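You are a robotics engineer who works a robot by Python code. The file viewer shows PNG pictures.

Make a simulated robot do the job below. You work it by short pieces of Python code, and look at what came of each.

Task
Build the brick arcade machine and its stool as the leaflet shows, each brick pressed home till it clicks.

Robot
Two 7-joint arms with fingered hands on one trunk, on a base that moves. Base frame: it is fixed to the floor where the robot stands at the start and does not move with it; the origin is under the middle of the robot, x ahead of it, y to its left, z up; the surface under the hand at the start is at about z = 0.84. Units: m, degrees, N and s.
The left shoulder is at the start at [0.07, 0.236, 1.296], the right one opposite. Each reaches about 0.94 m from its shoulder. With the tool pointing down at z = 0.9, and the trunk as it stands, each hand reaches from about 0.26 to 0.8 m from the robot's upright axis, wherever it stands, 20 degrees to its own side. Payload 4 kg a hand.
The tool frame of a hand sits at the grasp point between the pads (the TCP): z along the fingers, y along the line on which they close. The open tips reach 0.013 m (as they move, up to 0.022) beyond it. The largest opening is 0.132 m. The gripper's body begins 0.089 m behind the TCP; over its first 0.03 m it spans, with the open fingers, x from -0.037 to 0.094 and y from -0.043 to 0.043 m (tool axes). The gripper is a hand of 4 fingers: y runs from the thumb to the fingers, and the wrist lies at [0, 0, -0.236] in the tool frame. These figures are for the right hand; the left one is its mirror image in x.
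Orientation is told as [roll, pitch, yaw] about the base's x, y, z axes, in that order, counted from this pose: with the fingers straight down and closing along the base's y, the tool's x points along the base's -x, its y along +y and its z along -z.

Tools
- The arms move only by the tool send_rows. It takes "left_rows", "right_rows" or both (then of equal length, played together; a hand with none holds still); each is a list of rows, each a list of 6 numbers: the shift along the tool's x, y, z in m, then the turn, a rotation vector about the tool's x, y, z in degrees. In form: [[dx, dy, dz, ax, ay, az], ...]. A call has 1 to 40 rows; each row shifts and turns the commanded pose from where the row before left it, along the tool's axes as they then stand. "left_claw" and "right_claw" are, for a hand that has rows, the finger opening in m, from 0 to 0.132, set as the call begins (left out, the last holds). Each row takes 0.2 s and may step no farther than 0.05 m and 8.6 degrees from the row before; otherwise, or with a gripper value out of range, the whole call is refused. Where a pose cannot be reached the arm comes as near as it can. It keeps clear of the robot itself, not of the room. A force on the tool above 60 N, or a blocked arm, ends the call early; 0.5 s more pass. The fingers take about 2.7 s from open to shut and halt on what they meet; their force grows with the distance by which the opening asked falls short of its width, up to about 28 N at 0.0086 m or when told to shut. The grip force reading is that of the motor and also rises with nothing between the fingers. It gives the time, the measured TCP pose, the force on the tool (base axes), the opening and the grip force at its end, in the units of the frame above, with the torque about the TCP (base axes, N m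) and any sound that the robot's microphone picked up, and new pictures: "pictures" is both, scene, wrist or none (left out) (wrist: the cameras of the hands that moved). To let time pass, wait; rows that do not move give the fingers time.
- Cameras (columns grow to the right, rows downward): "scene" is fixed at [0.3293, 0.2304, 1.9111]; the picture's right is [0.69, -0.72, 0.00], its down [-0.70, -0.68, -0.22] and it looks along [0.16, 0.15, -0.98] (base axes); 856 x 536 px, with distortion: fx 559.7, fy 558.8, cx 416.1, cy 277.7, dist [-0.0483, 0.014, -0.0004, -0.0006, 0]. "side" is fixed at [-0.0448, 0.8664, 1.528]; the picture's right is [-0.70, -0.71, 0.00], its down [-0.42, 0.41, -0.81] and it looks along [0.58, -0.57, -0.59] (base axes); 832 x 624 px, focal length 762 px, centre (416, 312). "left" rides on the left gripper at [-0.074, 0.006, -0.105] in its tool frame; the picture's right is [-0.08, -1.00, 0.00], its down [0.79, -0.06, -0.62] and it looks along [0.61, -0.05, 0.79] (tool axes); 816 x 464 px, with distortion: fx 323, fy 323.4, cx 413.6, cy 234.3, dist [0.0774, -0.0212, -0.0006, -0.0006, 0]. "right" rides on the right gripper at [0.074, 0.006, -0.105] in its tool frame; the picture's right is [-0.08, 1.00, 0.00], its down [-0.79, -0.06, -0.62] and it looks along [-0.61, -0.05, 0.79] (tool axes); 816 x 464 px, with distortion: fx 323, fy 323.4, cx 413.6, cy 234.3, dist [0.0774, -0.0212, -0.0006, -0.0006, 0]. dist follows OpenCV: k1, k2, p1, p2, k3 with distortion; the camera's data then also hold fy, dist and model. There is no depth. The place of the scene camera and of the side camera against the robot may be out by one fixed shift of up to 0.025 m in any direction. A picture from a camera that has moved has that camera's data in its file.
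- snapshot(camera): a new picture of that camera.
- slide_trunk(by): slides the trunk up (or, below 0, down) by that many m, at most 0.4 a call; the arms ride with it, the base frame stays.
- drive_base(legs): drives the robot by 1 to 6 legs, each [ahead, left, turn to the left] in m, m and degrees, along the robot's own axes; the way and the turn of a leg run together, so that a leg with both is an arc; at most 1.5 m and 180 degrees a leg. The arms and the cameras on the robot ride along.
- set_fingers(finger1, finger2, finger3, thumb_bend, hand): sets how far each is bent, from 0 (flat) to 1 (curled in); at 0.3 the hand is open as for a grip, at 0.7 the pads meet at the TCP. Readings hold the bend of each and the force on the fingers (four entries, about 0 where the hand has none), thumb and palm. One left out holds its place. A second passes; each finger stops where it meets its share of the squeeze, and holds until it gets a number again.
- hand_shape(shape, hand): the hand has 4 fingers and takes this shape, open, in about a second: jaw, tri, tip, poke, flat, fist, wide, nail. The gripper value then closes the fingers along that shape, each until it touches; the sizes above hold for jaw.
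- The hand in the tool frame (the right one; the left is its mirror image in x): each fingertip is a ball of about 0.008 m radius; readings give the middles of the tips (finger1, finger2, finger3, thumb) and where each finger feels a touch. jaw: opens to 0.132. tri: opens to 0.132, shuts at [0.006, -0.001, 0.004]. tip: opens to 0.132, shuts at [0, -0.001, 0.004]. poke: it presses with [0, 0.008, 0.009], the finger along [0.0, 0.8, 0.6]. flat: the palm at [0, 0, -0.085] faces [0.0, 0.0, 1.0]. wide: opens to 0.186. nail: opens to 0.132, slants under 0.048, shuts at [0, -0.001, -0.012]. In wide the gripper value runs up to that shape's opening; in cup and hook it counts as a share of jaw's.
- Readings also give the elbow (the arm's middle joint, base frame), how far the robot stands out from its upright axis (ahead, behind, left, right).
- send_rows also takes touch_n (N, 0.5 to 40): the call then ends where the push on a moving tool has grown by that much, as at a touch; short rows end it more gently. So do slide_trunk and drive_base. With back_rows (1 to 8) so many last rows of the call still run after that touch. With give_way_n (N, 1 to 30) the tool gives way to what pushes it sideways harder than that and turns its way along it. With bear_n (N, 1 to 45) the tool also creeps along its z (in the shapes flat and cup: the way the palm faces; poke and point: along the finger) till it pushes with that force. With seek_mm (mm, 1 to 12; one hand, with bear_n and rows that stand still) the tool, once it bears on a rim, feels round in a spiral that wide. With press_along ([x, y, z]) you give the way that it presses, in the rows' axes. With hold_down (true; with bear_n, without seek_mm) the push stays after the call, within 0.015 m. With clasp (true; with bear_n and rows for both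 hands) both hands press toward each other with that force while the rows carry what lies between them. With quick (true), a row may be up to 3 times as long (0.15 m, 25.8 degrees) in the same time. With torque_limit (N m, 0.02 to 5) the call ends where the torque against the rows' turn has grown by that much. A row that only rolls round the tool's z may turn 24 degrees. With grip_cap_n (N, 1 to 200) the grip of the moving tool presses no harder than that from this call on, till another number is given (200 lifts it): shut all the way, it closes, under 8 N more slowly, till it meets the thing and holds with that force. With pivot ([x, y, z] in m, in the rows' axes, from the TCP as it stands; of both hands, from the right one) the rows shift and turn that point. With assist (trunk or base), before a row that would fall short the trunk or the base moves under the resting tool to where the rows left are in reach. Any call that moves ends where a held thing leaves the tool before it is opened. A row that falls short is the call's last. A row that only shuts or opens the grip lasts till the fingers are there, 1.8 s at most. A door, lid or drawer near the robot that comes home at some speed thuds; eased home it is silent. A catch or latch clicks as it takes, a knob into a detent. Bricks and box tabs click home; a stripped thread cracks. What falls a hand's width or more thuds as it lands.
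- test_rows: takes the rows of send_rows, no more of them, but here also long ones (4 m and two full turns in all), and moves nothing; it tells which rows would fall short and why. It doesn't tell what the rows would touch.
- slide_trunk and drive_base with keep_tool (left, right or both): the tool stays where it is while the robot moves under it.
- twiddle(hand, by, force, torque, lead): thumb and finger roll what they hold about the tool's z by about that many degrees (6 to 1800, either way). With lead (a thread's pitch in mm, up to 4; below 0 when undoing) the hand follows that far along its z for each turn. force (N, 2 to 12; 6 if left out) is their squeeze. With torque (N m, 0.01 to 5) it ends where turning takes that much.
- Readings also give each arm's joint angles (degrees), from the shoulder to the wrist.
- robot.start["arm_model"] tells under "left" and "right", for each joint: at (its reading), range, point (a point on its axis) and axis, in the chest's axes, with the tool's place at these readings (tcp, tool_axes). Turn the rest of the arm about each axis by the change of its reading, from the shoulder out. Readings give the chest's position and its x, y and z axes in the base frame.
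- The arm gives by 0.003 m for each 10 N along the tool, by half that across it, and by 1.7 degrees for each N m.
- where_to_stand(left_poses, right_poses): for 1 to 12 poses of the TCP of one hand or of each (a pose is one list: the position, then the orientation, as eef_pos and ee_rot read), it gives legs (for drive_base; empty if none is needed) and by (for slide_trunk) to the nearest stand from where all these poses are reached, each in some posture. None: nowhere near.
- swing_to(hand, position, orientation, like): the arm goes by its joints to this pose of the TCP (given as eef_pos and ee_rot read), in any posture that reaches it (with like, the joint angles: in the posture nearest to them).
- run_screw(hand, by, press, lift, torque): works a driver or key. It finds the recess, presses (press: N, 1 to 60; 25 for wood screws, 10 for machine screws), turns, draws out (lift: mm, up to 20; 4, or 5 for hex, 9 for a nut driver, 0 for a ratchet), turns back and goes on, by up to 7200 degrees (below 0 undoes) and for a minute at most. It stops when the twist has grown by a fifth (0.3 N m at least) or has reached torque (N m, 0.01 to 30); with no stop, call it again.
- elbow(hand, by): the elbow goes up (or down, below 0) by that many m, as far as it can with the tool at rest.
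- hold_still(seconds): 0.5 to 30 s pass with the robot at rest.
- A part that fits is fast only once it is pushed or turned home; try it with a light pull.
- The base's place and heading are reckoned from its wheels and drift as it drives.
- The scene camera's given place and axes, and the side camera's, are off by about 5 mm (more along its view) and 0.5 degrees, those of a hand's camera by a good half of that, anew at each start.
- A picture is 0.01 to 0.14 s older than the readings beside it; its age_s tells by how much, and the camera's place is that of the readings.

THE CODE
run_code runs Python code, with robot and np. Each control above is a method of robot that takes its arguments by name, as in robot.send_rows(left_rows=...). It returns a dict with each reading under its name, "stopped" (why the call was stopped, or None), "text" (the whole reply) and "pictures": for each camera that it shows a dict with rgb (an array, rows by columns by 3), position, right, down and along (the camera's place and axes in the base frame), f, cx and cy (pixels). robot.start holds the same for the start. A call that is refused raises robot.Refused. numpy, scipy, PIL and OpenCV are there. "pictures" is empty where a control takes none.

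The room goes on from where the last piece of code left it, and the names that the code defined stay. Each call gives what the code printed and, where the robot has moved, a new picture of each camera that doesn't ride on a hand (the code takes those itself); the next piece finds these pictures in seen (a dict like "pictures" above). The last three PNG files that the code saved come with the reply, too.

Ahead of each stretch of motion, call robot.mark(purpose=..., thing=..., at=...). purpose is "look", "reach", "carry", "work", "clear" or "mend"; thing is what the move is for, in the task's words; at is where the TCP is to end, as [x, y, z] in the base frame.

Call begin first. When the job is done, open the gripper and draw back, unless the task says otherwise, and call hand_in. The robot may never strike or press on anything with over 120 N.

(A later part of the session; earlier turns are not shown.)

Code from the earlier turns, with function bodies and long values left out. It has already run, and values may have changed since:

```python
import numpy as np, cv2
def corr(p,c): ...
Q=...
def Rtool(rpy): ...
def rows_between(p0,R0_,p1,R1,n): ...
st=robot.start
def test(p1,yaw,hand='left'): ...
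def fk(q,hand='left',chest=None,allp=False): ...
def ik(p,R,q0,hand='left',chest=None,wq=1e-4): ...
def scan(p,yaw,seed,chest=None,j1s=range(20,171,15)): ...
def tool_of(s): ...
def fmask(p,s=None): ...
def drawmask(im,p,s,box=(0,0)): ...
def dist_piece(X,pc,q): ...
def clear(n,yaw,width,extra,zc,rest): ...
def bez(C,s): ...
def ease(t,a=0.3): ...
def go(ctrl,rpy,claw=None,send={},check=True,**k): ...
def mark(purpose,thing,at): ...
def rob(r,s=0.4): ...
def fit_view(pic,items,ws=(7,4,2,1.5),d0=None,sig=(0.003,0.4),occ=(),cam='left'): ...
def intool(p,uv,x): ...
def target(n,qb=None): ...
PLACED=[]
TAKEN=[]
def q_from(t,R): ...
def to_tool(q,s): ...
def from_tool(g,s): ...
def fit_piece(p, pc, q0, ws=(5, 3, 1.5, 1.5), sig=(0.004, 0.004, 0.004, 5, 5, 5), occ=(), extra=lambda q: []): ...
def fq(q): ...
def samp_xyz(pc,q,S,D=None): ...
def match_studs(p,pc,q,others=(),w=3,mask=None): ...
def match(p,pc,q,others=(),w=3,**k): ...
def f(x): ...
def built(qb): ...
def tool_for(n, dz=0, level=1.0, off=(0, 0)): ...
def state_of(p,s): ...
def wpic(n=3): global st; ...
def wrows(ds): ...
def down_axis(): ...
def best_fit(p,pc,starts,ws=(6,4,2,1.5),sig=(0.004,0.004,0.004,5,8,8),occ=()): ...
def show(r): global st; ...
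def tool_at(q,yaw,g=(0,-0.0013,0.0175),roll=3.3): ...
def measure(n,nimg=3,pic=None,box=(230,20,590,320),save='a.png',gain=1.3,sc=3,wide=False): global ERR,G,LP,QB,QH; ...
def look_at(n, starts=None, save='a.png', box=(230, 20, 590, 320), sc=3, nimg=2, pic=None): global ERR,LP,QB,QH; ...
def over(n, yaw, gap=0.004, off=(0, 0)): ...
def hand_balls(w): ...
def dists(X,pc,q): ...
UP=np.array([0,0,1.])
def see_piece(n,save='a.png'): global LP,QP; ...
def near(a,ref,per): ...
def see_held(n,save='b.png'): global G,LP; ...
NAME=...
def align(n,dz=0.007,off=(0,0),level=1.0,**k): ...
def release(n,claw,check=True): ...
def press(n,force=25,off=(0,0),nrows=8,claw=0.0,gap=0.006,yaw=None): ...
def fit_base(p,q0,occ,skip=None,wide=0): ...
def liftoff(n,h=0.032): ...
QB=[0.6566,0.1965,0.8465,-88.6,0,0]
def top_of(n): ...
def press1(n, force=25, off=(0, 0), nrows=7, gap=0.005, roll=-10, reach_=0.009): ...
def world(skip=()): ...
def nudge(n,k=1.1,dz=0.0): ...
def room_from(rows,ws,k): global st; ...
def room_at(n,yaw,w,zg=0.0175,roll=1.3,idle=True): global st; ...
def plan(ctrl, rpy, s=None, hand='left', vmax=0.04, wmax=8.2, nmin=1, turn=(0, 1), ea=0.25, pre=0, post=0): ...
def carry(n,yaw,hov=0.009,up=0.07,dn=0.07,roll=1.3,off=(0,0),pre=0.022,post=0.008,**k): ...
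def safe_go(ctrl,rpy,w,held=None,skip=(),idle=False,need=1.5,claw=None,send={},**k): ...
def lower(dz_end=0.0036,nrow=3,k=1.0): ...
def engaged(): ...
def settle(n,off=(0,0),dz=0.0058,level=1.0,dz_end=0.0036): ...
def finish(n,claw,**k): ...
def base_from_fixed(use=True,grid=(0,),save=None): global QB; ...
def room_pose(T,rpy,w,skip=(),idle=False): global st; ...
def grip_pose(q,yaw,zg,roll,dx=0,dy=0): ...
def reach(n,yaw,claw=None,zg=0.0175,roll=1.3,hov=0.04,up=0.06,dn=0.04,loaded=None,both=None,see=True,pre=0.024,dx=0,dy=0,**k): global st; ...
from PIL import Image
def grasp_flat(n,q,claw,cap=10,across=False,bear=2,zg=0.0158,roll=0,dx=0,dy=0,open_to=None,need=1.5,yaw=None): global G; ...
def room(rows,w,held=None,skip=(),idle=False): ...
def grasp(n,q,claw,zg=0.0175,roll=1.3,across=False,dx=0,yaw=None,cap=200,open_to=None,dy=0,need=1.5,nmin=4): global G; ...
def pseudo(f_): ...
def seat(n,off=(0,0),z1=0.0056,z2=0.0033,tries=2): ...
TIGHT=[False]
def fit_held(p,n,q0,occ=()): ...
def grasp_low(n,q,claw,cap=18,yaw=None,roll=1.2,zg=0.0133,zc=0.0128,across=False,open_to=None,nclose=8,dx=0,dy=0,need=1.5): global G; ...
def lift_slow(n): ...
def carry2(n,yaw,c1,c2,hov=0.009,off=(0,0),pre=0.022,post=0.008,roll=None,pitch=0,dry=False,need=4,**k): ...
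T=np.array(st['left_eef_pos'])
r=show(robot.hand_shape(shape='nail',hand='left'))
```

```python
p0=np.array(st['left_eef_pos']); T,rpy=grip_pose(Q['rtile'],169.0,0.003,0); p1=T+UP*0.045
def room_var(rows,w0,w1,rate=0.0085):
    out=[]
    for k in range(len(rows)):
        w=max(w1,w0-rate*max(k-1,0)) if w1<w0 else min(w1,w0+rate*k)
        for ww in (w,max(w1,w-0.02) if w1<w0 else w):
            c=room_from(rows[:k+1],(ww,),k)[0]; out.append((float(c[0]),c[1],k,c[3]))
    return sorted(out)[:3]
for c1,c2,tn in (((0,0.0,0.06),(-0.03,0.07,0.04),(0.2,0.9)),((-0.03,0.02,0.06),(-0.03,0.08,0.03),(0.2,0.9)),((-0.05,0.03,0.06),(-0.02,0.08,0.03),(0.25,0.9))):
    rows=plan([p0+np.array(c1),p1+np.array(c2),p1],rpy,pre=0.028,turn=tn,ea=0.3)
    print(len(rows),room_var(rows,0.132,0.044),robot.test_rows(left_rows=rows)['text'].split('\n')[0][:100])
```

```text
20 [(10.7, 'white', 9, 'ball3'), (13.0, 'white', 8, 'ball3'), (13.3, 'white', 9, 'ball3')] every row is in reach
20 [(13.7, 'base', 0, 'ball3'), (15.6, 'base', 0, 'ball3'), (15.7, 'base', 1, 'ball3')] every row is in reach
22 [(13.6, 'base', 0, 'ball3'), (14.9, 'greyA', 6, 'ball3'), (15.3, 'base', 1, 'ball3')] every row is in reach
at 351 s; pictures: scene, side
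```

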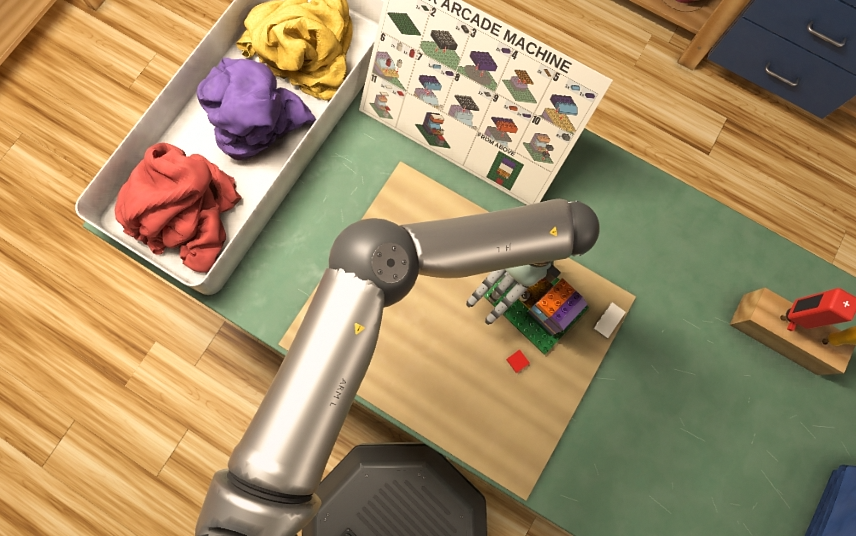

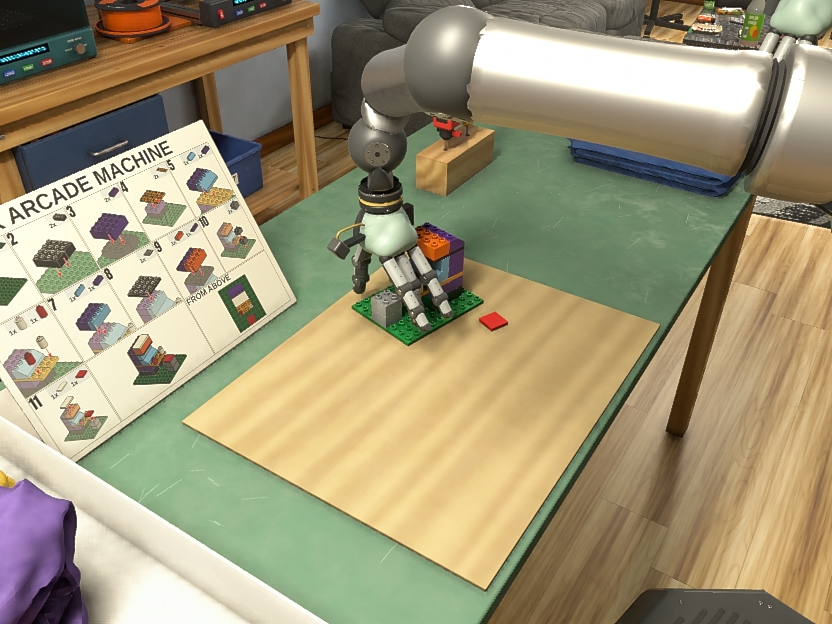

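```python
rows=plan([p0+np.array((-0.025,0.025,0.065)),p1+np.array((-0.03,0.085,0.03)),p1],rpy,pre=0.030,turn=(0.2,0.92),ea=0.3)
print(len(rows),room_var(rows,0.132,0.044))
mark('reach',NAME['rtile'],T)
r=show(robot.send_rows(left_rows=rows,left_claw=0.044)); print(r['left_bend'],r['left_fingertips'])
q=see_piece('rtile'); base_from_fixed()
p=robot.snapshot(camera='side')['pictures']['side']; Image.fromarray(p['rgb']).crop((400,160,600,360)).resize((1000,1000),Image.LANCZOS).save('b.png')
```

```text
20 [(13.7, 'base', 0, 'ball3'), (15.6, 'base', 0, 'ball3'), (15.8, 'base', 1, 'ball3')]
t 355.7 stopped: None | 
   pos [0.5103, 0.1381, 0.8922] [-0.3, 0.0, 169.1] F [0.3, -0.8, 0.4]  T [-0.03, 0.01, 0.02] w 0.0423 gf 0.1 ff [0.1, 0.0, 0.0, 0.1, 0.0] idle [-22.9, 102.1, -11.9] fin [-0.5, 30.9, -11.0] th [0.4, -30.9, -12.6] touch  j [94, 29, -111, 100, -70, 0, 60]
[0.01, 0.61, 0.08, 0.42] [[-0.0229, 0.1021, -0.0119], [-0.0005, 0.0309, -0.011], [0.0228, 0.0956, -0.0062], [0.0004, -0.0309, -0.0126]]
piece rtile (0.5100 0.1422 0.8480 | -100.85 -0.01 -0.01) moved mm [-0.1  1.7  1.7] yaw 0.20 {'n': 94, 'med': 0.07, 'inl': 1.0, 'sd': array([0.24, 0.07, 0.47, 0.34, 0.15, 0.15])}
   scene (0.6197 0.1904 0.8468 | -91.34) 187 0.88 0.16
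   side (0.6195 0.1904 0.8468 | -91.18) 468 0.92 0.16
   scene (0.6197 0.1904 0.8468 | -91.33) 191 0.88 0.15
   side (0.6195 0.1904 0.8468 | -91.19) 467 0.92 0.16
   work moved mm [-1.1 -1.3] deg 0.1
at 356 s; pictures: scene, side, a.png, b.png
```

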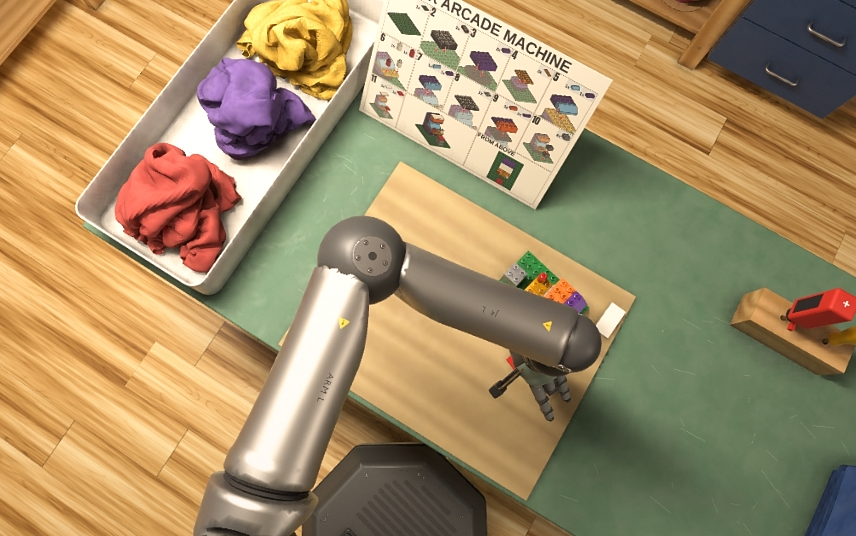

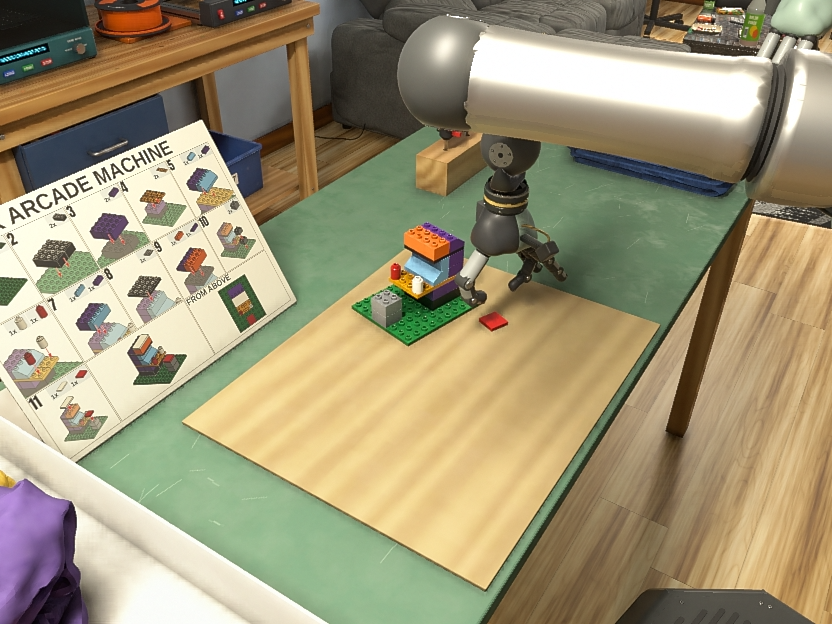

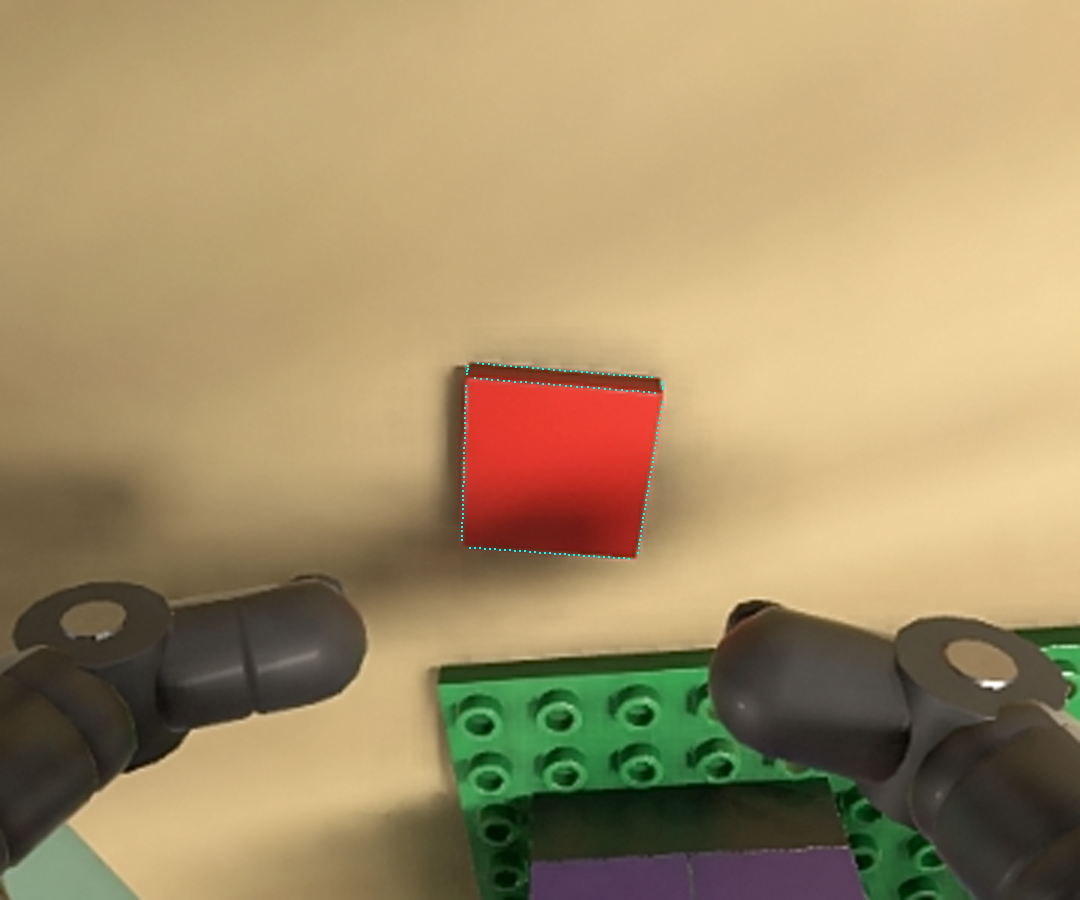

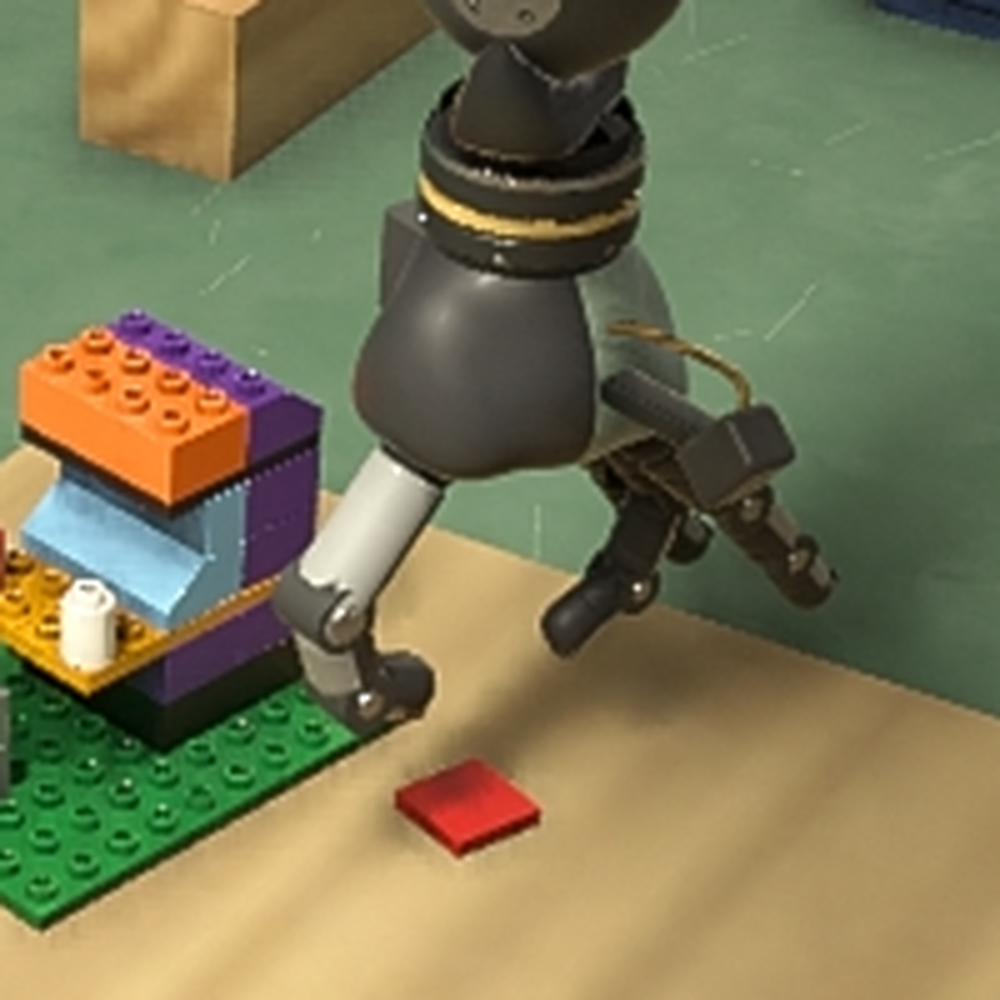

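```python
yaw=q[3]+270; T,rpy=grip_pose([q[0],q[1],0.8474,q[3],0,0],yaw,0.003,0.8,0,0.0005); p0=np.array(st['left_eef_pos'])
go([[T[0],T[1],(p0[2]+T[2])/2],T],rpy,vmax=0.012,nmin=5)
G=to_tool(q,st); see_held('rtile',None)
r=show(robot.send_rows(left_rows=[[0]*6]*4,bear_n=3)); print(r['left_fingertips'],r['left_finger forces'])
G=to_tool(q,st); see_held('rtile')
```

```text
t 357.1 stopped: None | 
   pos [0.5105, 0.1398, 0.8499] [0.9, 0.1, 169.1] F [0.2, 0.6, -0.3]  T [-0.02, -0.02, -0.02] w 0.0423 gf 0.2 ff [0.0, 0.0, 0.0, 0.0, 0.1] idle [-22.9, 102.1, -11.9] fin [-0.5, 30.9, -11.0] th [0.4, -30.9, -12.6] touch  j [89, 29, -113, 96, -66, -3, 56]
   rows 5 err mm [ 0.5 -2.4 -0.5]
held (0.5095 0.1416 0.8474 | -100.94 -0.13 -0.12) {'n': 121, 'med': 0.06, 'inl': 1.0, 'sd': array([0.25, 0.09, 0.31, 0.35, 0.75, 0.4 ])} in tool [ 0.1 -0.4  2.7]
t 358.4 stopped: None | 
   pos [0.51, 0.1403, 0.8457] [1.1, 0.1, 169.1] F [0.0, 0.2, 0.5] [0.09, 0.28, 0.12] T [0.0, 0.01, 0.02] w 0.0423 gf 0.0 ff [0.0, 0.0, 0.0, 0.0, 0.1] idle [-22.9, 102.1, -11.9] fin [-0.5, 30.9, -11.0] th [0.4, -30.9, -12.6] touch  j [88, 29, -113, 96, -66, -3, 56]
[[-0.0229, 0.1021, -0.0119], [-0.0005, 0.0309, -0.011], [0.0234, 0.0983, -0.0074], [0.0004, -0.0309, -0.0126]] [0.0, 0.0, 0.0, 0.0, 0.1, 0.0]
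held (0.5089 0.1422 0.8478 | -100.75 0.06 -0.02) {'n': 126, 'med': 0.07, 'inl': 1.0, 'sd': array([0.23, 0.08, 0.28, 0.33, 0.68, 0.36])} in tool [ 0.1 -0.1 -2.2]
at 358 s; pictures: scene, side, b.png
```

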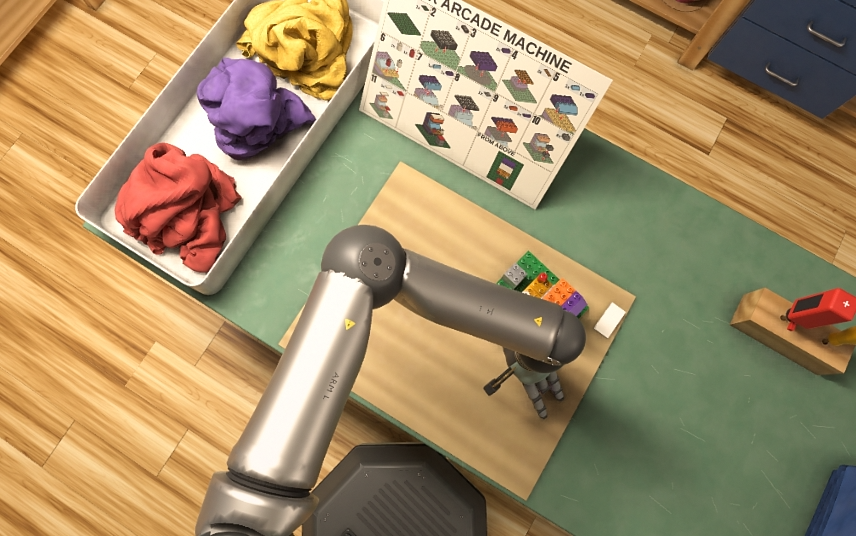

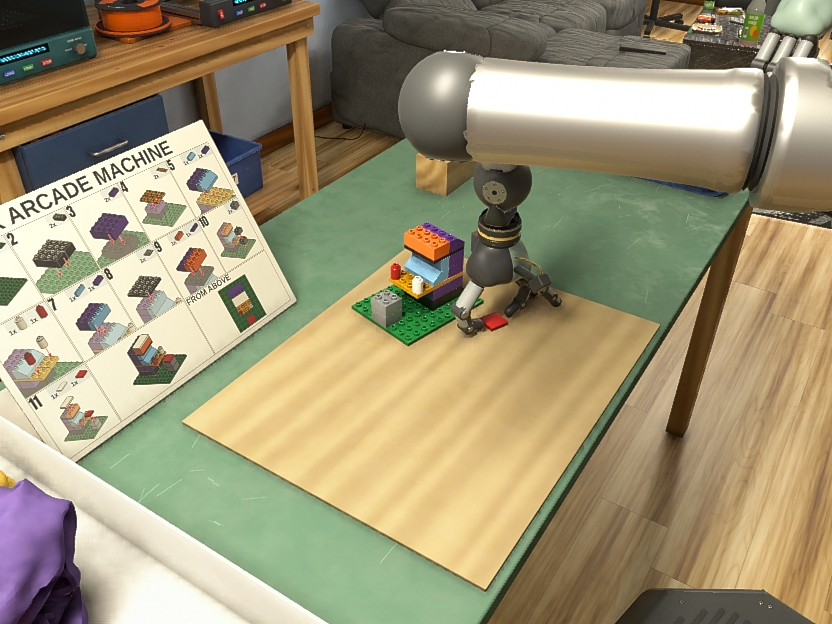

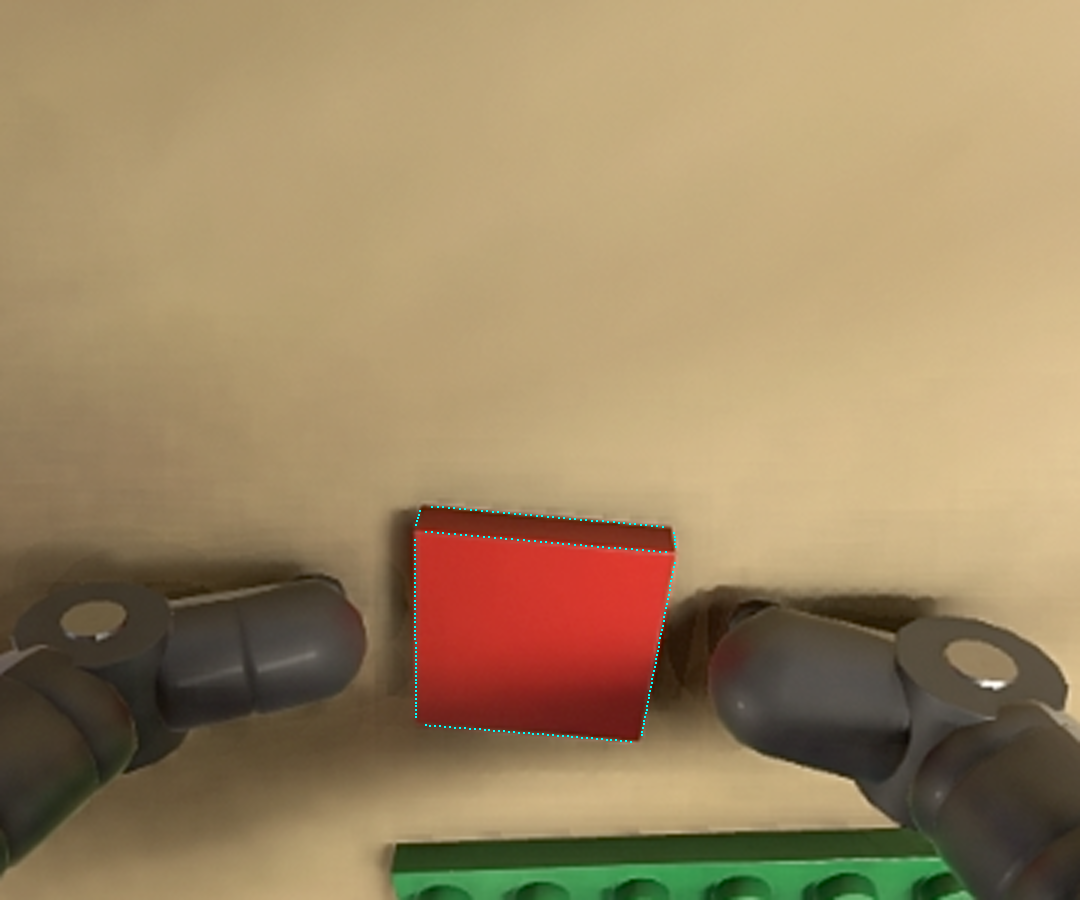

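```python
import inspect
print(q, G[0]*1e3, st['left_eef_pos'], st['left_ee_rot'], st['left_gripper_width'], st['left_ft_force'])
r=show(robot.send_rows(left_rows=[[0]*6]*8,left_claw=0.0,grip_cap_n=6,bear_n=3))
print(r['text'])
TAKEN.append('rtile')
see_held('rtile')
```

```text
[np.float64(0.5100107641754712), np.float64(0.14217711030736335), np.float64(0.8480216566252877), np.float64(-100.85084754857124), np.float64(-0.00576057557779463), np.float64(-0.006720164593873654)] [ 0.0507 -0.0738 -2.1656] [np.float64(0.5088506791330071), np.float64(0.14212369735111002), np.float64(0.845597228060686)] [np.float64(1.171441722458265), np.float64(0.07585741221059863), np.float64(169.20691011327932)] 0.0423 [0.0, 0.2, 0.5]
t 361.5 stopped: None | 
   pos [0.5113, 0.138, 0.8469] [1.8, 0.1, 169.1] F [-0.1, -1.9, 4.9] [-0.41, -1.05, 4.34] T [-0.42, 0.13, -0.02] w 0.0231 gf 6.1 ff [3.0, 4.6, 1.9, 0.1, 4.6] idle [-23.4, 90.5, -2.9] fin [1.1, 19.1, -11.7] th [-0.3, -24.3, -12.9] touch [[-22.7, 89.7, 4.4], [0.1, 14.3, -4.1], [23.1, 91.2, 4.5], [0.1, -18.2, -2.9]] j [88, 29, -112, 96, -65, -3, 56]
time: 361.5
left_eef_pos: [0.5113, 0.138, 0.8469]
left_ee_rot: [1.8, 0.1, 169.1]
left_ft_force: [-0.1, -1.9, 4.9]
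left_mean force: [-0.41, -1.05, 4.34]
left_torque: [-0.42, 0.13, -0.02]
left_gripper_width: 0.0231
left_grip_force: 6.1
left_shape: nail
left_bend: [0.15, 0.69, 0.13, 0.5]
left_finger forces: [3.0, 4.6, 1.9, 0.1, 4.6, 0.0]
left_fingertips: [[-0.0234, 0.0905, -0.0029], [0.0011, 0.0191, -0.0117], [0.0232, 0.0909, -0.0025], [-0.0003, -0.0243, -0.0129]]
left_touch: [[-0.0227, 0.0897, 0.0044], [0.0001, 0.0143, -0.0041], [0.0231, 0.0912, 0.0045], [0.0001, -0.0182, -0.0029]]
left_joint angles: [88.4, 29.0, -112.4, 96.0, -65.4, -2.9, 55.5]
left_elbow: [0.3891, 0.3772, 1.2764]
right_eef_pos: [0.3498, -0.3023, 1.1314]
right_ee_rot: [0.5, -0.2, 0.0]
right_ft_force: [-0.9, -0.4, -0.5]
right_mean force: [-0.12, 0.13, -0.08]
right_torque: [0.02, -0.01, 0.0]
right_gripper_width: 0.1319
right_grip_force: 0.0
right_shape: jaw
right_bend: [0.3, 0.3, 0.3, 0.3]
right_finger forces: [0.0, 0.0, 0.1, 0.0, 0.0, 0.0]
right_fingertips: [[0.0235, 0.0743, 0.0049], [0.0002, 0.0741, 0.0047], [-0.0231, 0.0737, 0.0056], [0.0002, -0.0751, 0.0041]]
right_joint angles: [152.6, 63.1, -128.4, 140.1, -83.3, 30.8, 69.7]
right_elbow: [0.1687, -0.533, 1.4469]
left joints allow a turn about the tool's z of: [240.0, -120.0]
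trunk travel left (down, up): [-0.775, 0.165]
robot x, y, heading: [0.0007, 0.0011, -0.2]
stands out: [0.571, 0.288, 0.456, 0.61]
chest position: [0.0046, -0.0012, 1.2946]
chest axes: [[1.0, -0.0001, -0.0027], [0.0001, 1.0, 0.001], [0.0027, -0.001, 1.0]]
held (0.5102 0.1389 0.8473 | -99.48 1.61 -0.53) {'n': 85, 'med': 0.11, 'inl': 0.91, 'sd': array([0.72, 0.42, 0.94, 1.5 , 2.21, 0.89])} in tool [0.2 0.6 0.2]
at 362 s; pictures: scene, side, b.png
```

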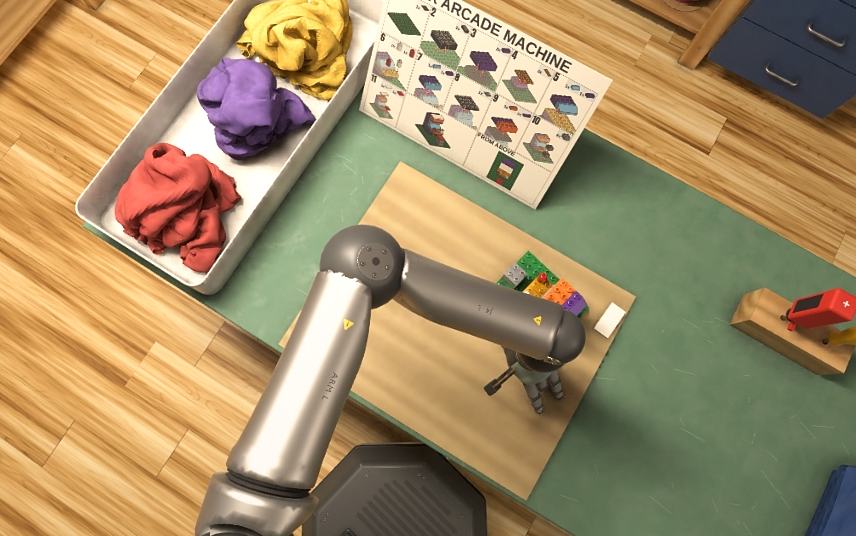

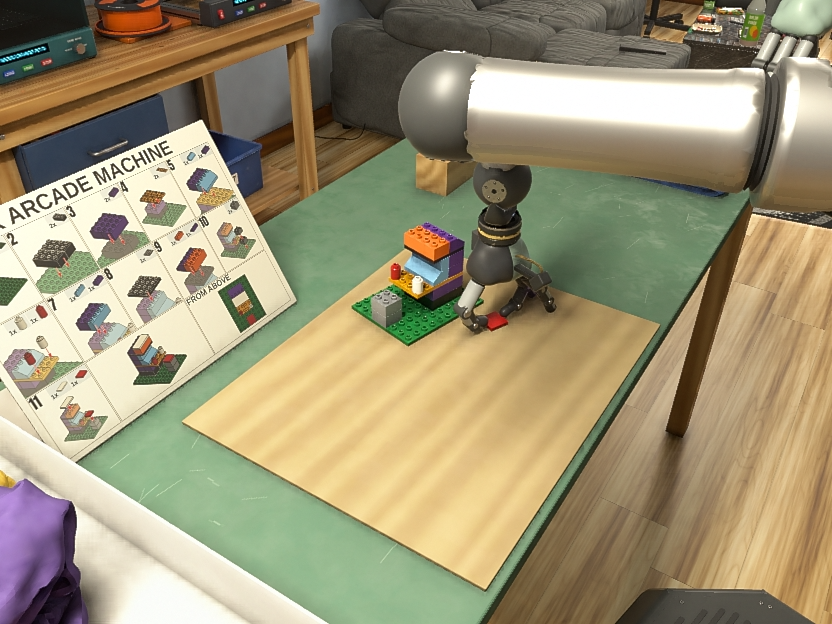

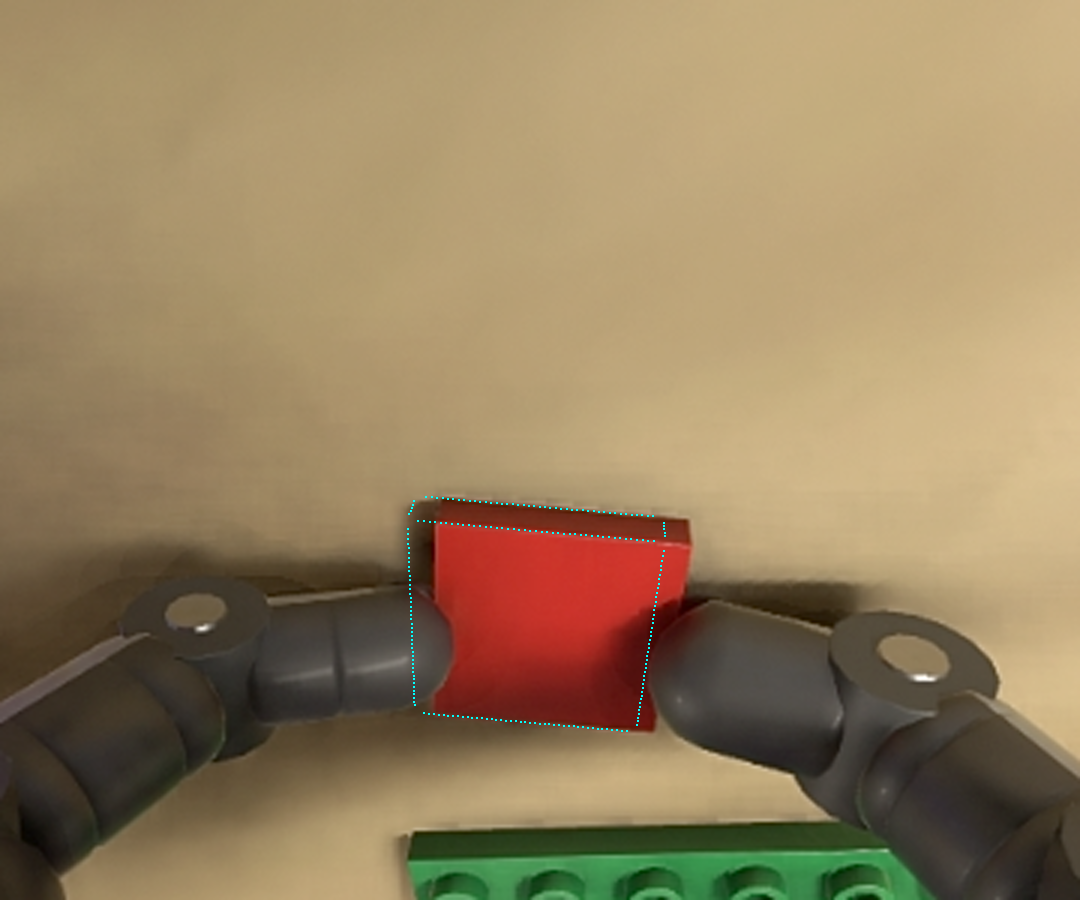

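```python
print(TIGHT)
qh=list(from_tool(G,st)); qh[1]+=0.003; qh[0]-=0.0005
G=to_tool(qh,st); see_held('rtile')
p=robot.snapshot(camera='left')['pictures']['left']
from PIL import Image
Image.fromarray(p['rgb'][140:300,280:540]).resize((1560,960),Image.LANCZOS).save('c.png')
p=robot.snapshot(camera='side')['pictures']['side']
Image.fromarray(p['rgb'][270:350,440:570]).resize((1300,800),Image.LANCZOS).save('d.png')
```

```text
[False]
held (0.5107 0.1417 0.8473 | -101.05 -0.59 -0.18) {'n': 93, 'med': 0.06, 'inl': 1.0, 'sd': array([0.31, 0.15, 0.39, 0.59, 0.99, 0.45])} in tool [ 0.1 -2.3  0.1]
at 362 s; pictures: b.png, c.png, d.png
```

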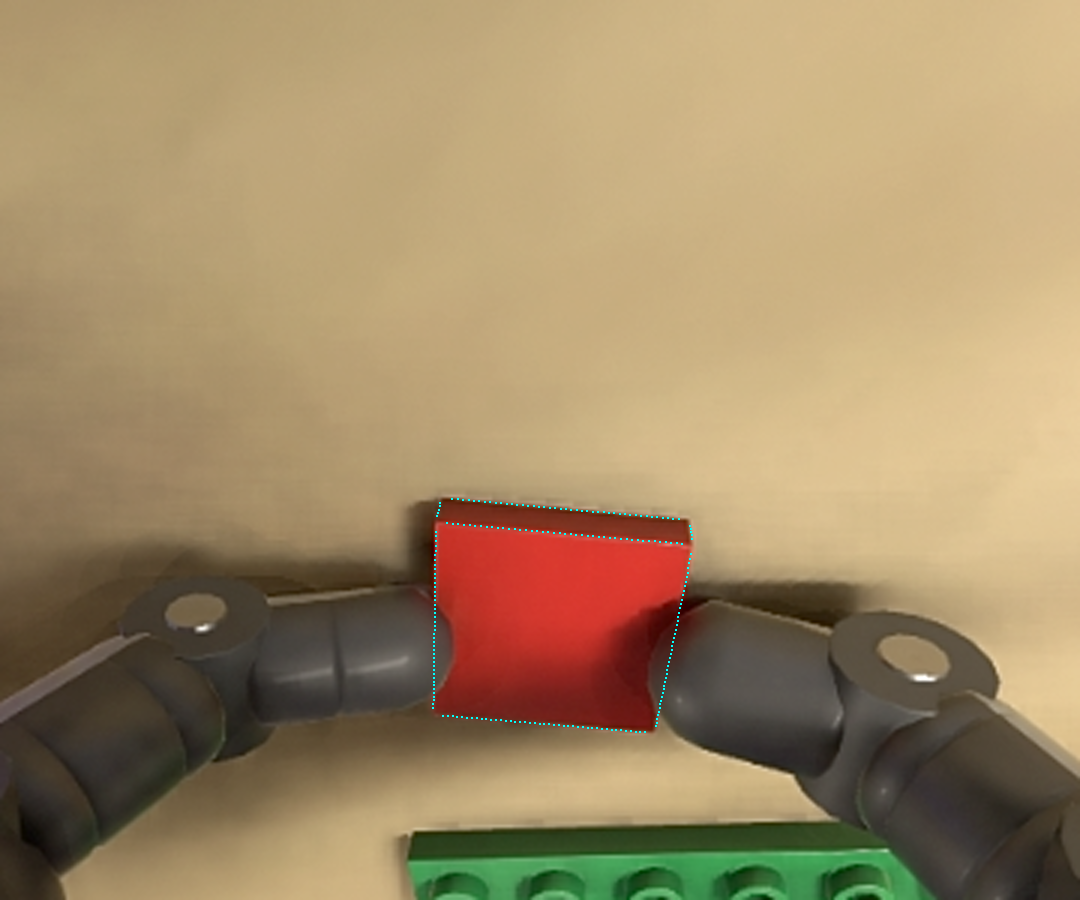

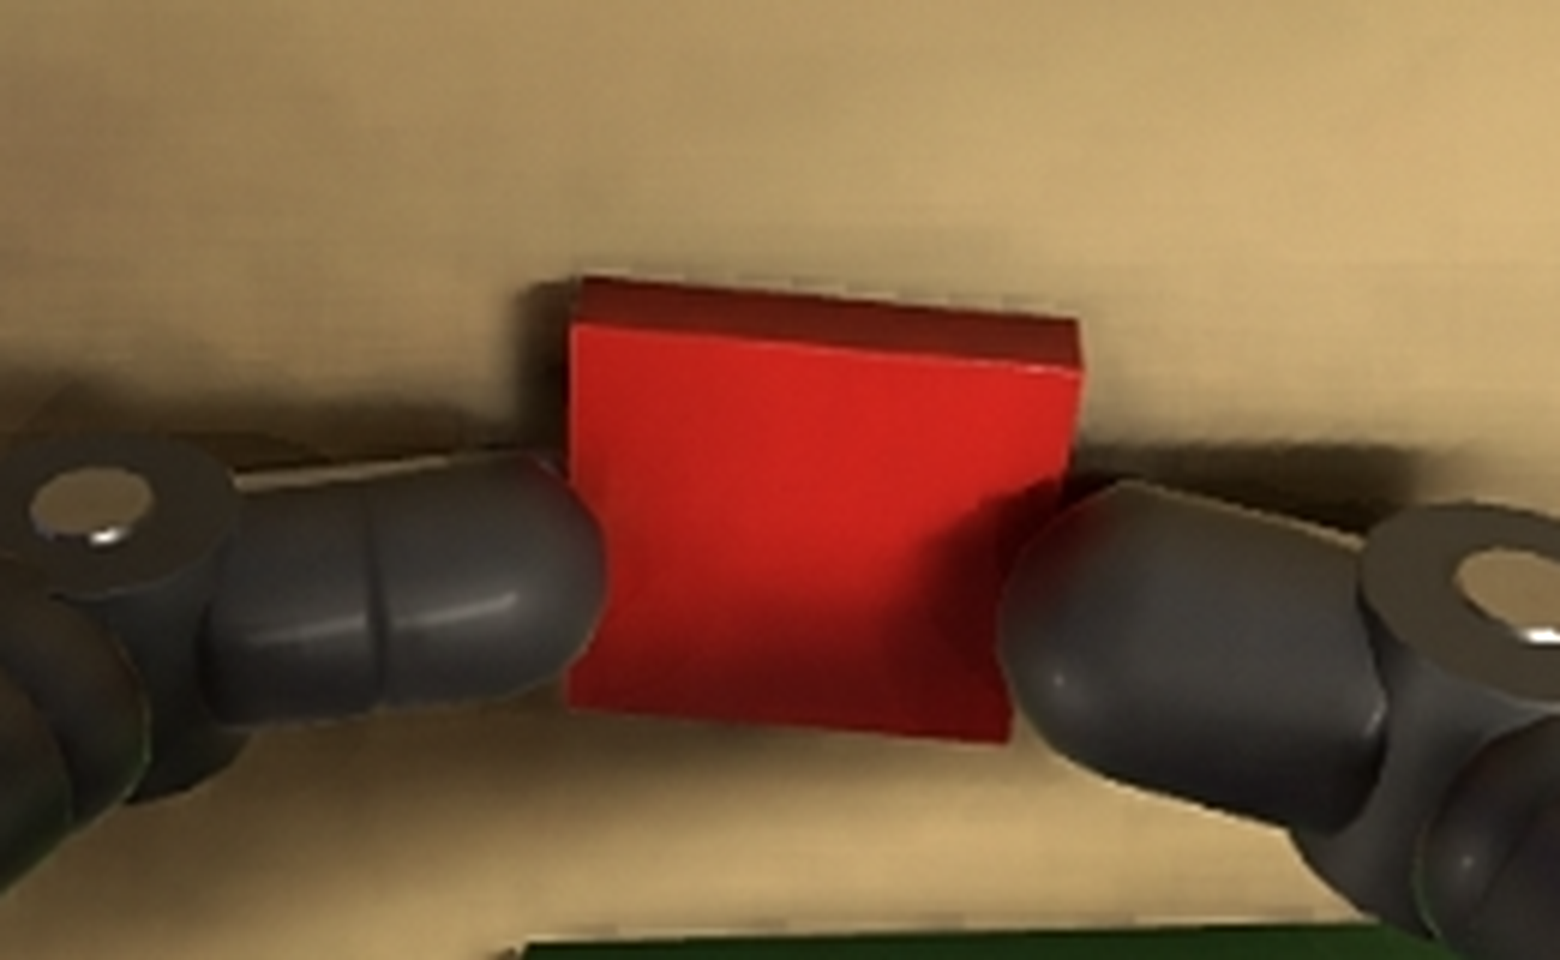

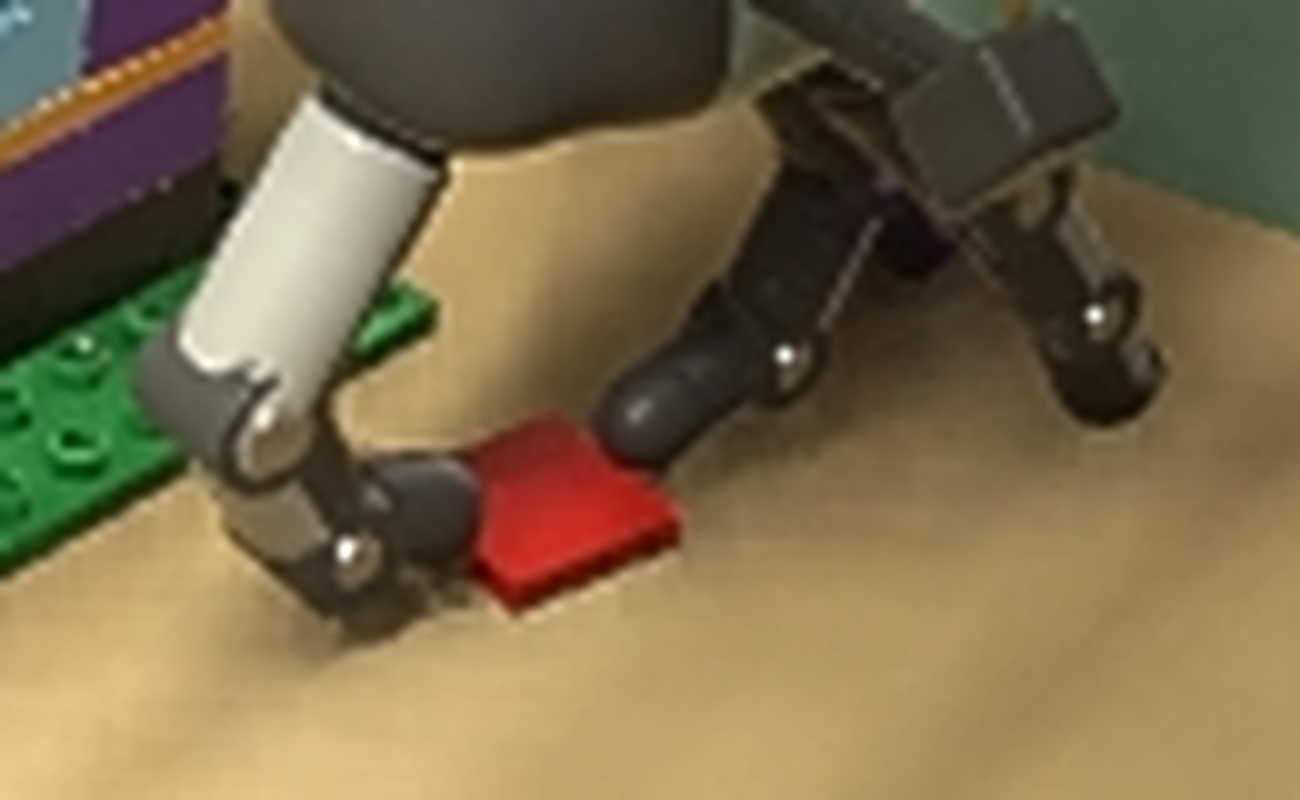

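```python
TIGHT[0]=False
t=target('rtile',QB); mark('carry',NAME['rtile'],np.array(t[:3])+UP*0.0034)
r=show(robot.send_rows(left_rows=wrows([[0,0,0.0015],[0,0,0.002],[0,0,0.003],[0,0,0.005],[0,0,0.006]])))
see_held('rtile')
```

```text
t 362.9 stopped: None | 
   pos [0.5105, 0.1397, 0.8631] [1.0, 0.1, 169.1] F [-0.1, 0.1, -0.1]  T [-0.02, 0.02, 0.03] w 0.0232 gf 6.2 ff [0.0, 4.7, 0.0, 0.0, 4.7] idle [-23.1, 77.8, 2.7] fin [1.1, 19.1, -11.7] th [-0.3, -24.3, -12.9] touch [None, [0.3, 15.0, -3.4], None, [0.3, -17.8, -3.1]] j [90, 29, -112, 97, -68, -2, 57]
held (0.5113 0.1431 0.8625 | -101.12 -0.21 -0.06) {'n': 93, 'med': 0.08, 'inl': 0.99, 'sd': array([0.33, 0.15, 0.41, 0.57, 0.9 , 0.46])} in tool [-0.1 -2.3 -0.1]
at 363 s; pictures: scene, side, b.png
```

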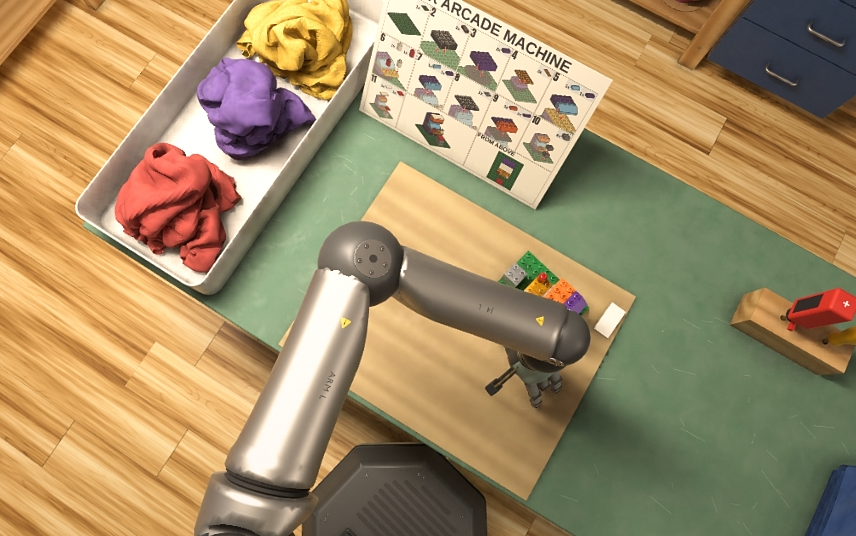

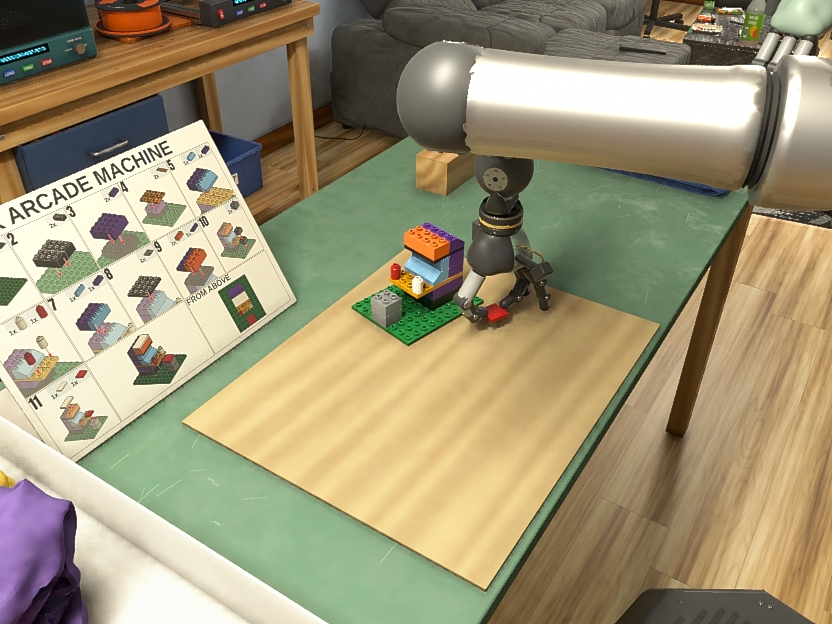

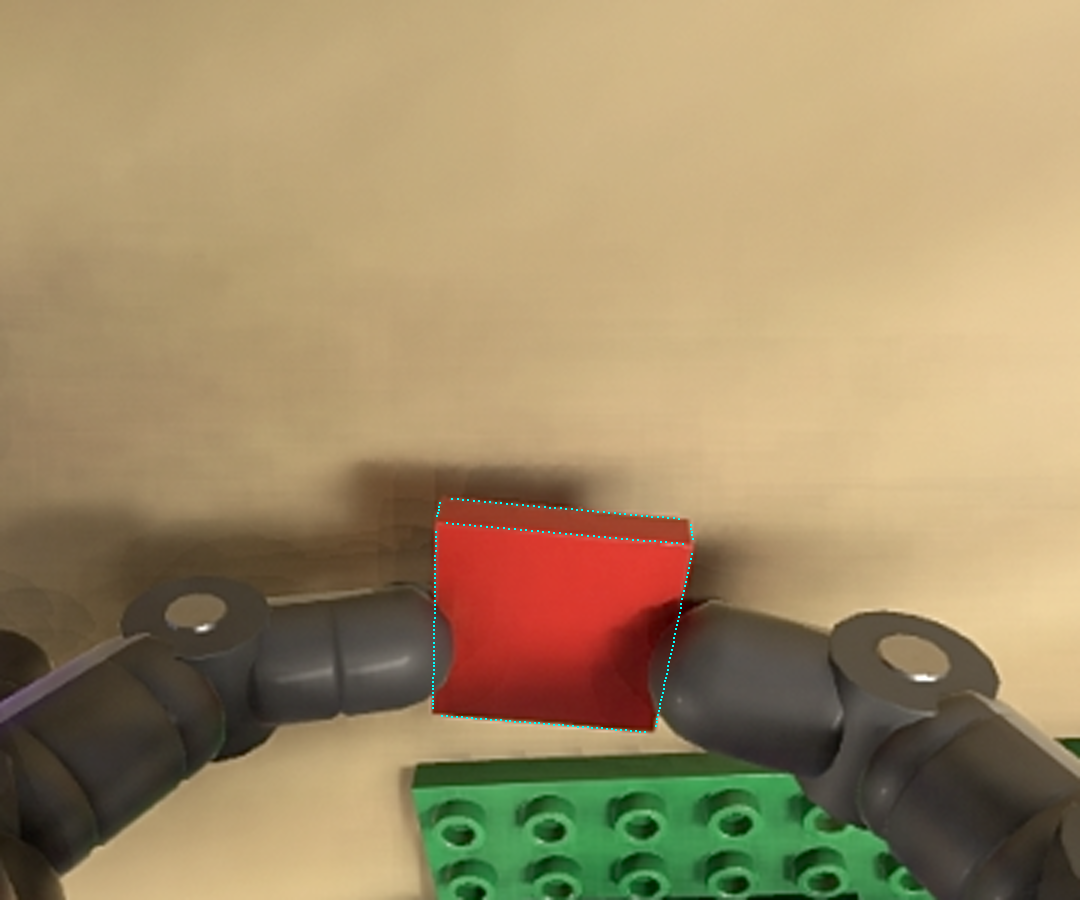

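```python
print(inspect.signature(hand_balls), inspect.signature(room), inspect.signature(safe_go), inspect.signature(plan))
hb=hand_balls(0.027)
print(type(hb), len(hb))
try:
    for b in hb: print(np.round(np.array(b[0])*1e3,1) if hasattr(b[0],'__len__') else np.round(np.array(b)*1e3,1), b[1:] if hasattr(b[0],'__len__') else '')
except Exception as e: print(e, hb)
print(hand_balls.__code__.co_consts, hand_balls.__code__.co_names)
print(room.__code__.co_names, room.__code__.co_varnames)
```

```text
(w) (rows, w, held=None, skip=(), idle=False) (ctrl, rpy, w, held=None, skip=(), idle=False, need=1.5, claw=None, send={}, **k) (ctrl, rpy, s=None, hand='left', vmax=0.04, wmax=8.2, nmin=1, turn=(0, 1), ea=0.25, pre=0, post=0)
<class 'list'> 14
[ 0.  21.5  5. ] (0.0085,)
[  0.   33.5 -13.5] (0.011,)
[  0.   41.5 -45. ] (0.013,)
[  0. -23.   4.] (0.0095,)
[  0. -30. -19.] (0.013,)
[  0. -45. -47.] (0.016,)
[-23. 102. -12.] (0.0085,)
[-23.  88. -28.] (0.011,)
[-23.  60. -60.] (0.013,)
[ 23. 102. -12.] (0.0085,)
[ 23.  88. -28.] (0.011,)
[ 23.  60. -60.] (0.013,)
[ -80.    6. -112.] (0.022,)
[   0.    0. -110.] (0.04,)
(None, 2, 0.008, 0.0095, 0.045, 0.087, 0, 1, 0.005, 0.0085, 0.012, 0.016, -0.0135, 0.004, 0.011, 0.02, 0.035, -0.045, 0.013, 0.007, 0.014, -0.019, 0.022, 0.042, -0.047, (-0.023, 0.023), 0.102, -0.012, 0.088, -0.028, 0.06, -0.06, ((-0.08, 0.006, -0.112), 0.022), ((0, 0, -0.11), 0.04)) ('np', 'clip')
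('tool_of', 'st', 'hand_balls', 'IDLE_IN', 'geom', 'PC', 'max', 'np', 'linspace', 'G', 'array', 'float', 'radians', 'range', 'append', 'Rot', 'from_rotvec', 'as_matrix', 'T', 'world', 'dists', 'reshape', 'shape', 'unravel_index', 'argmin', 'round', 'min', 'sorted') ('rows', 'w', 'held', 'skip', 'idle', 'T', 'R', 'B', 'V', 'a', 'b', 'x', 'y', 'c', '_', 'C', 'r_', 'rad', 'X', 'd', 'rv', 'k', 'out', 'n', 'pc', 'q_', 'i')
at 363 s; pictures: none, as the robot has not moved
```

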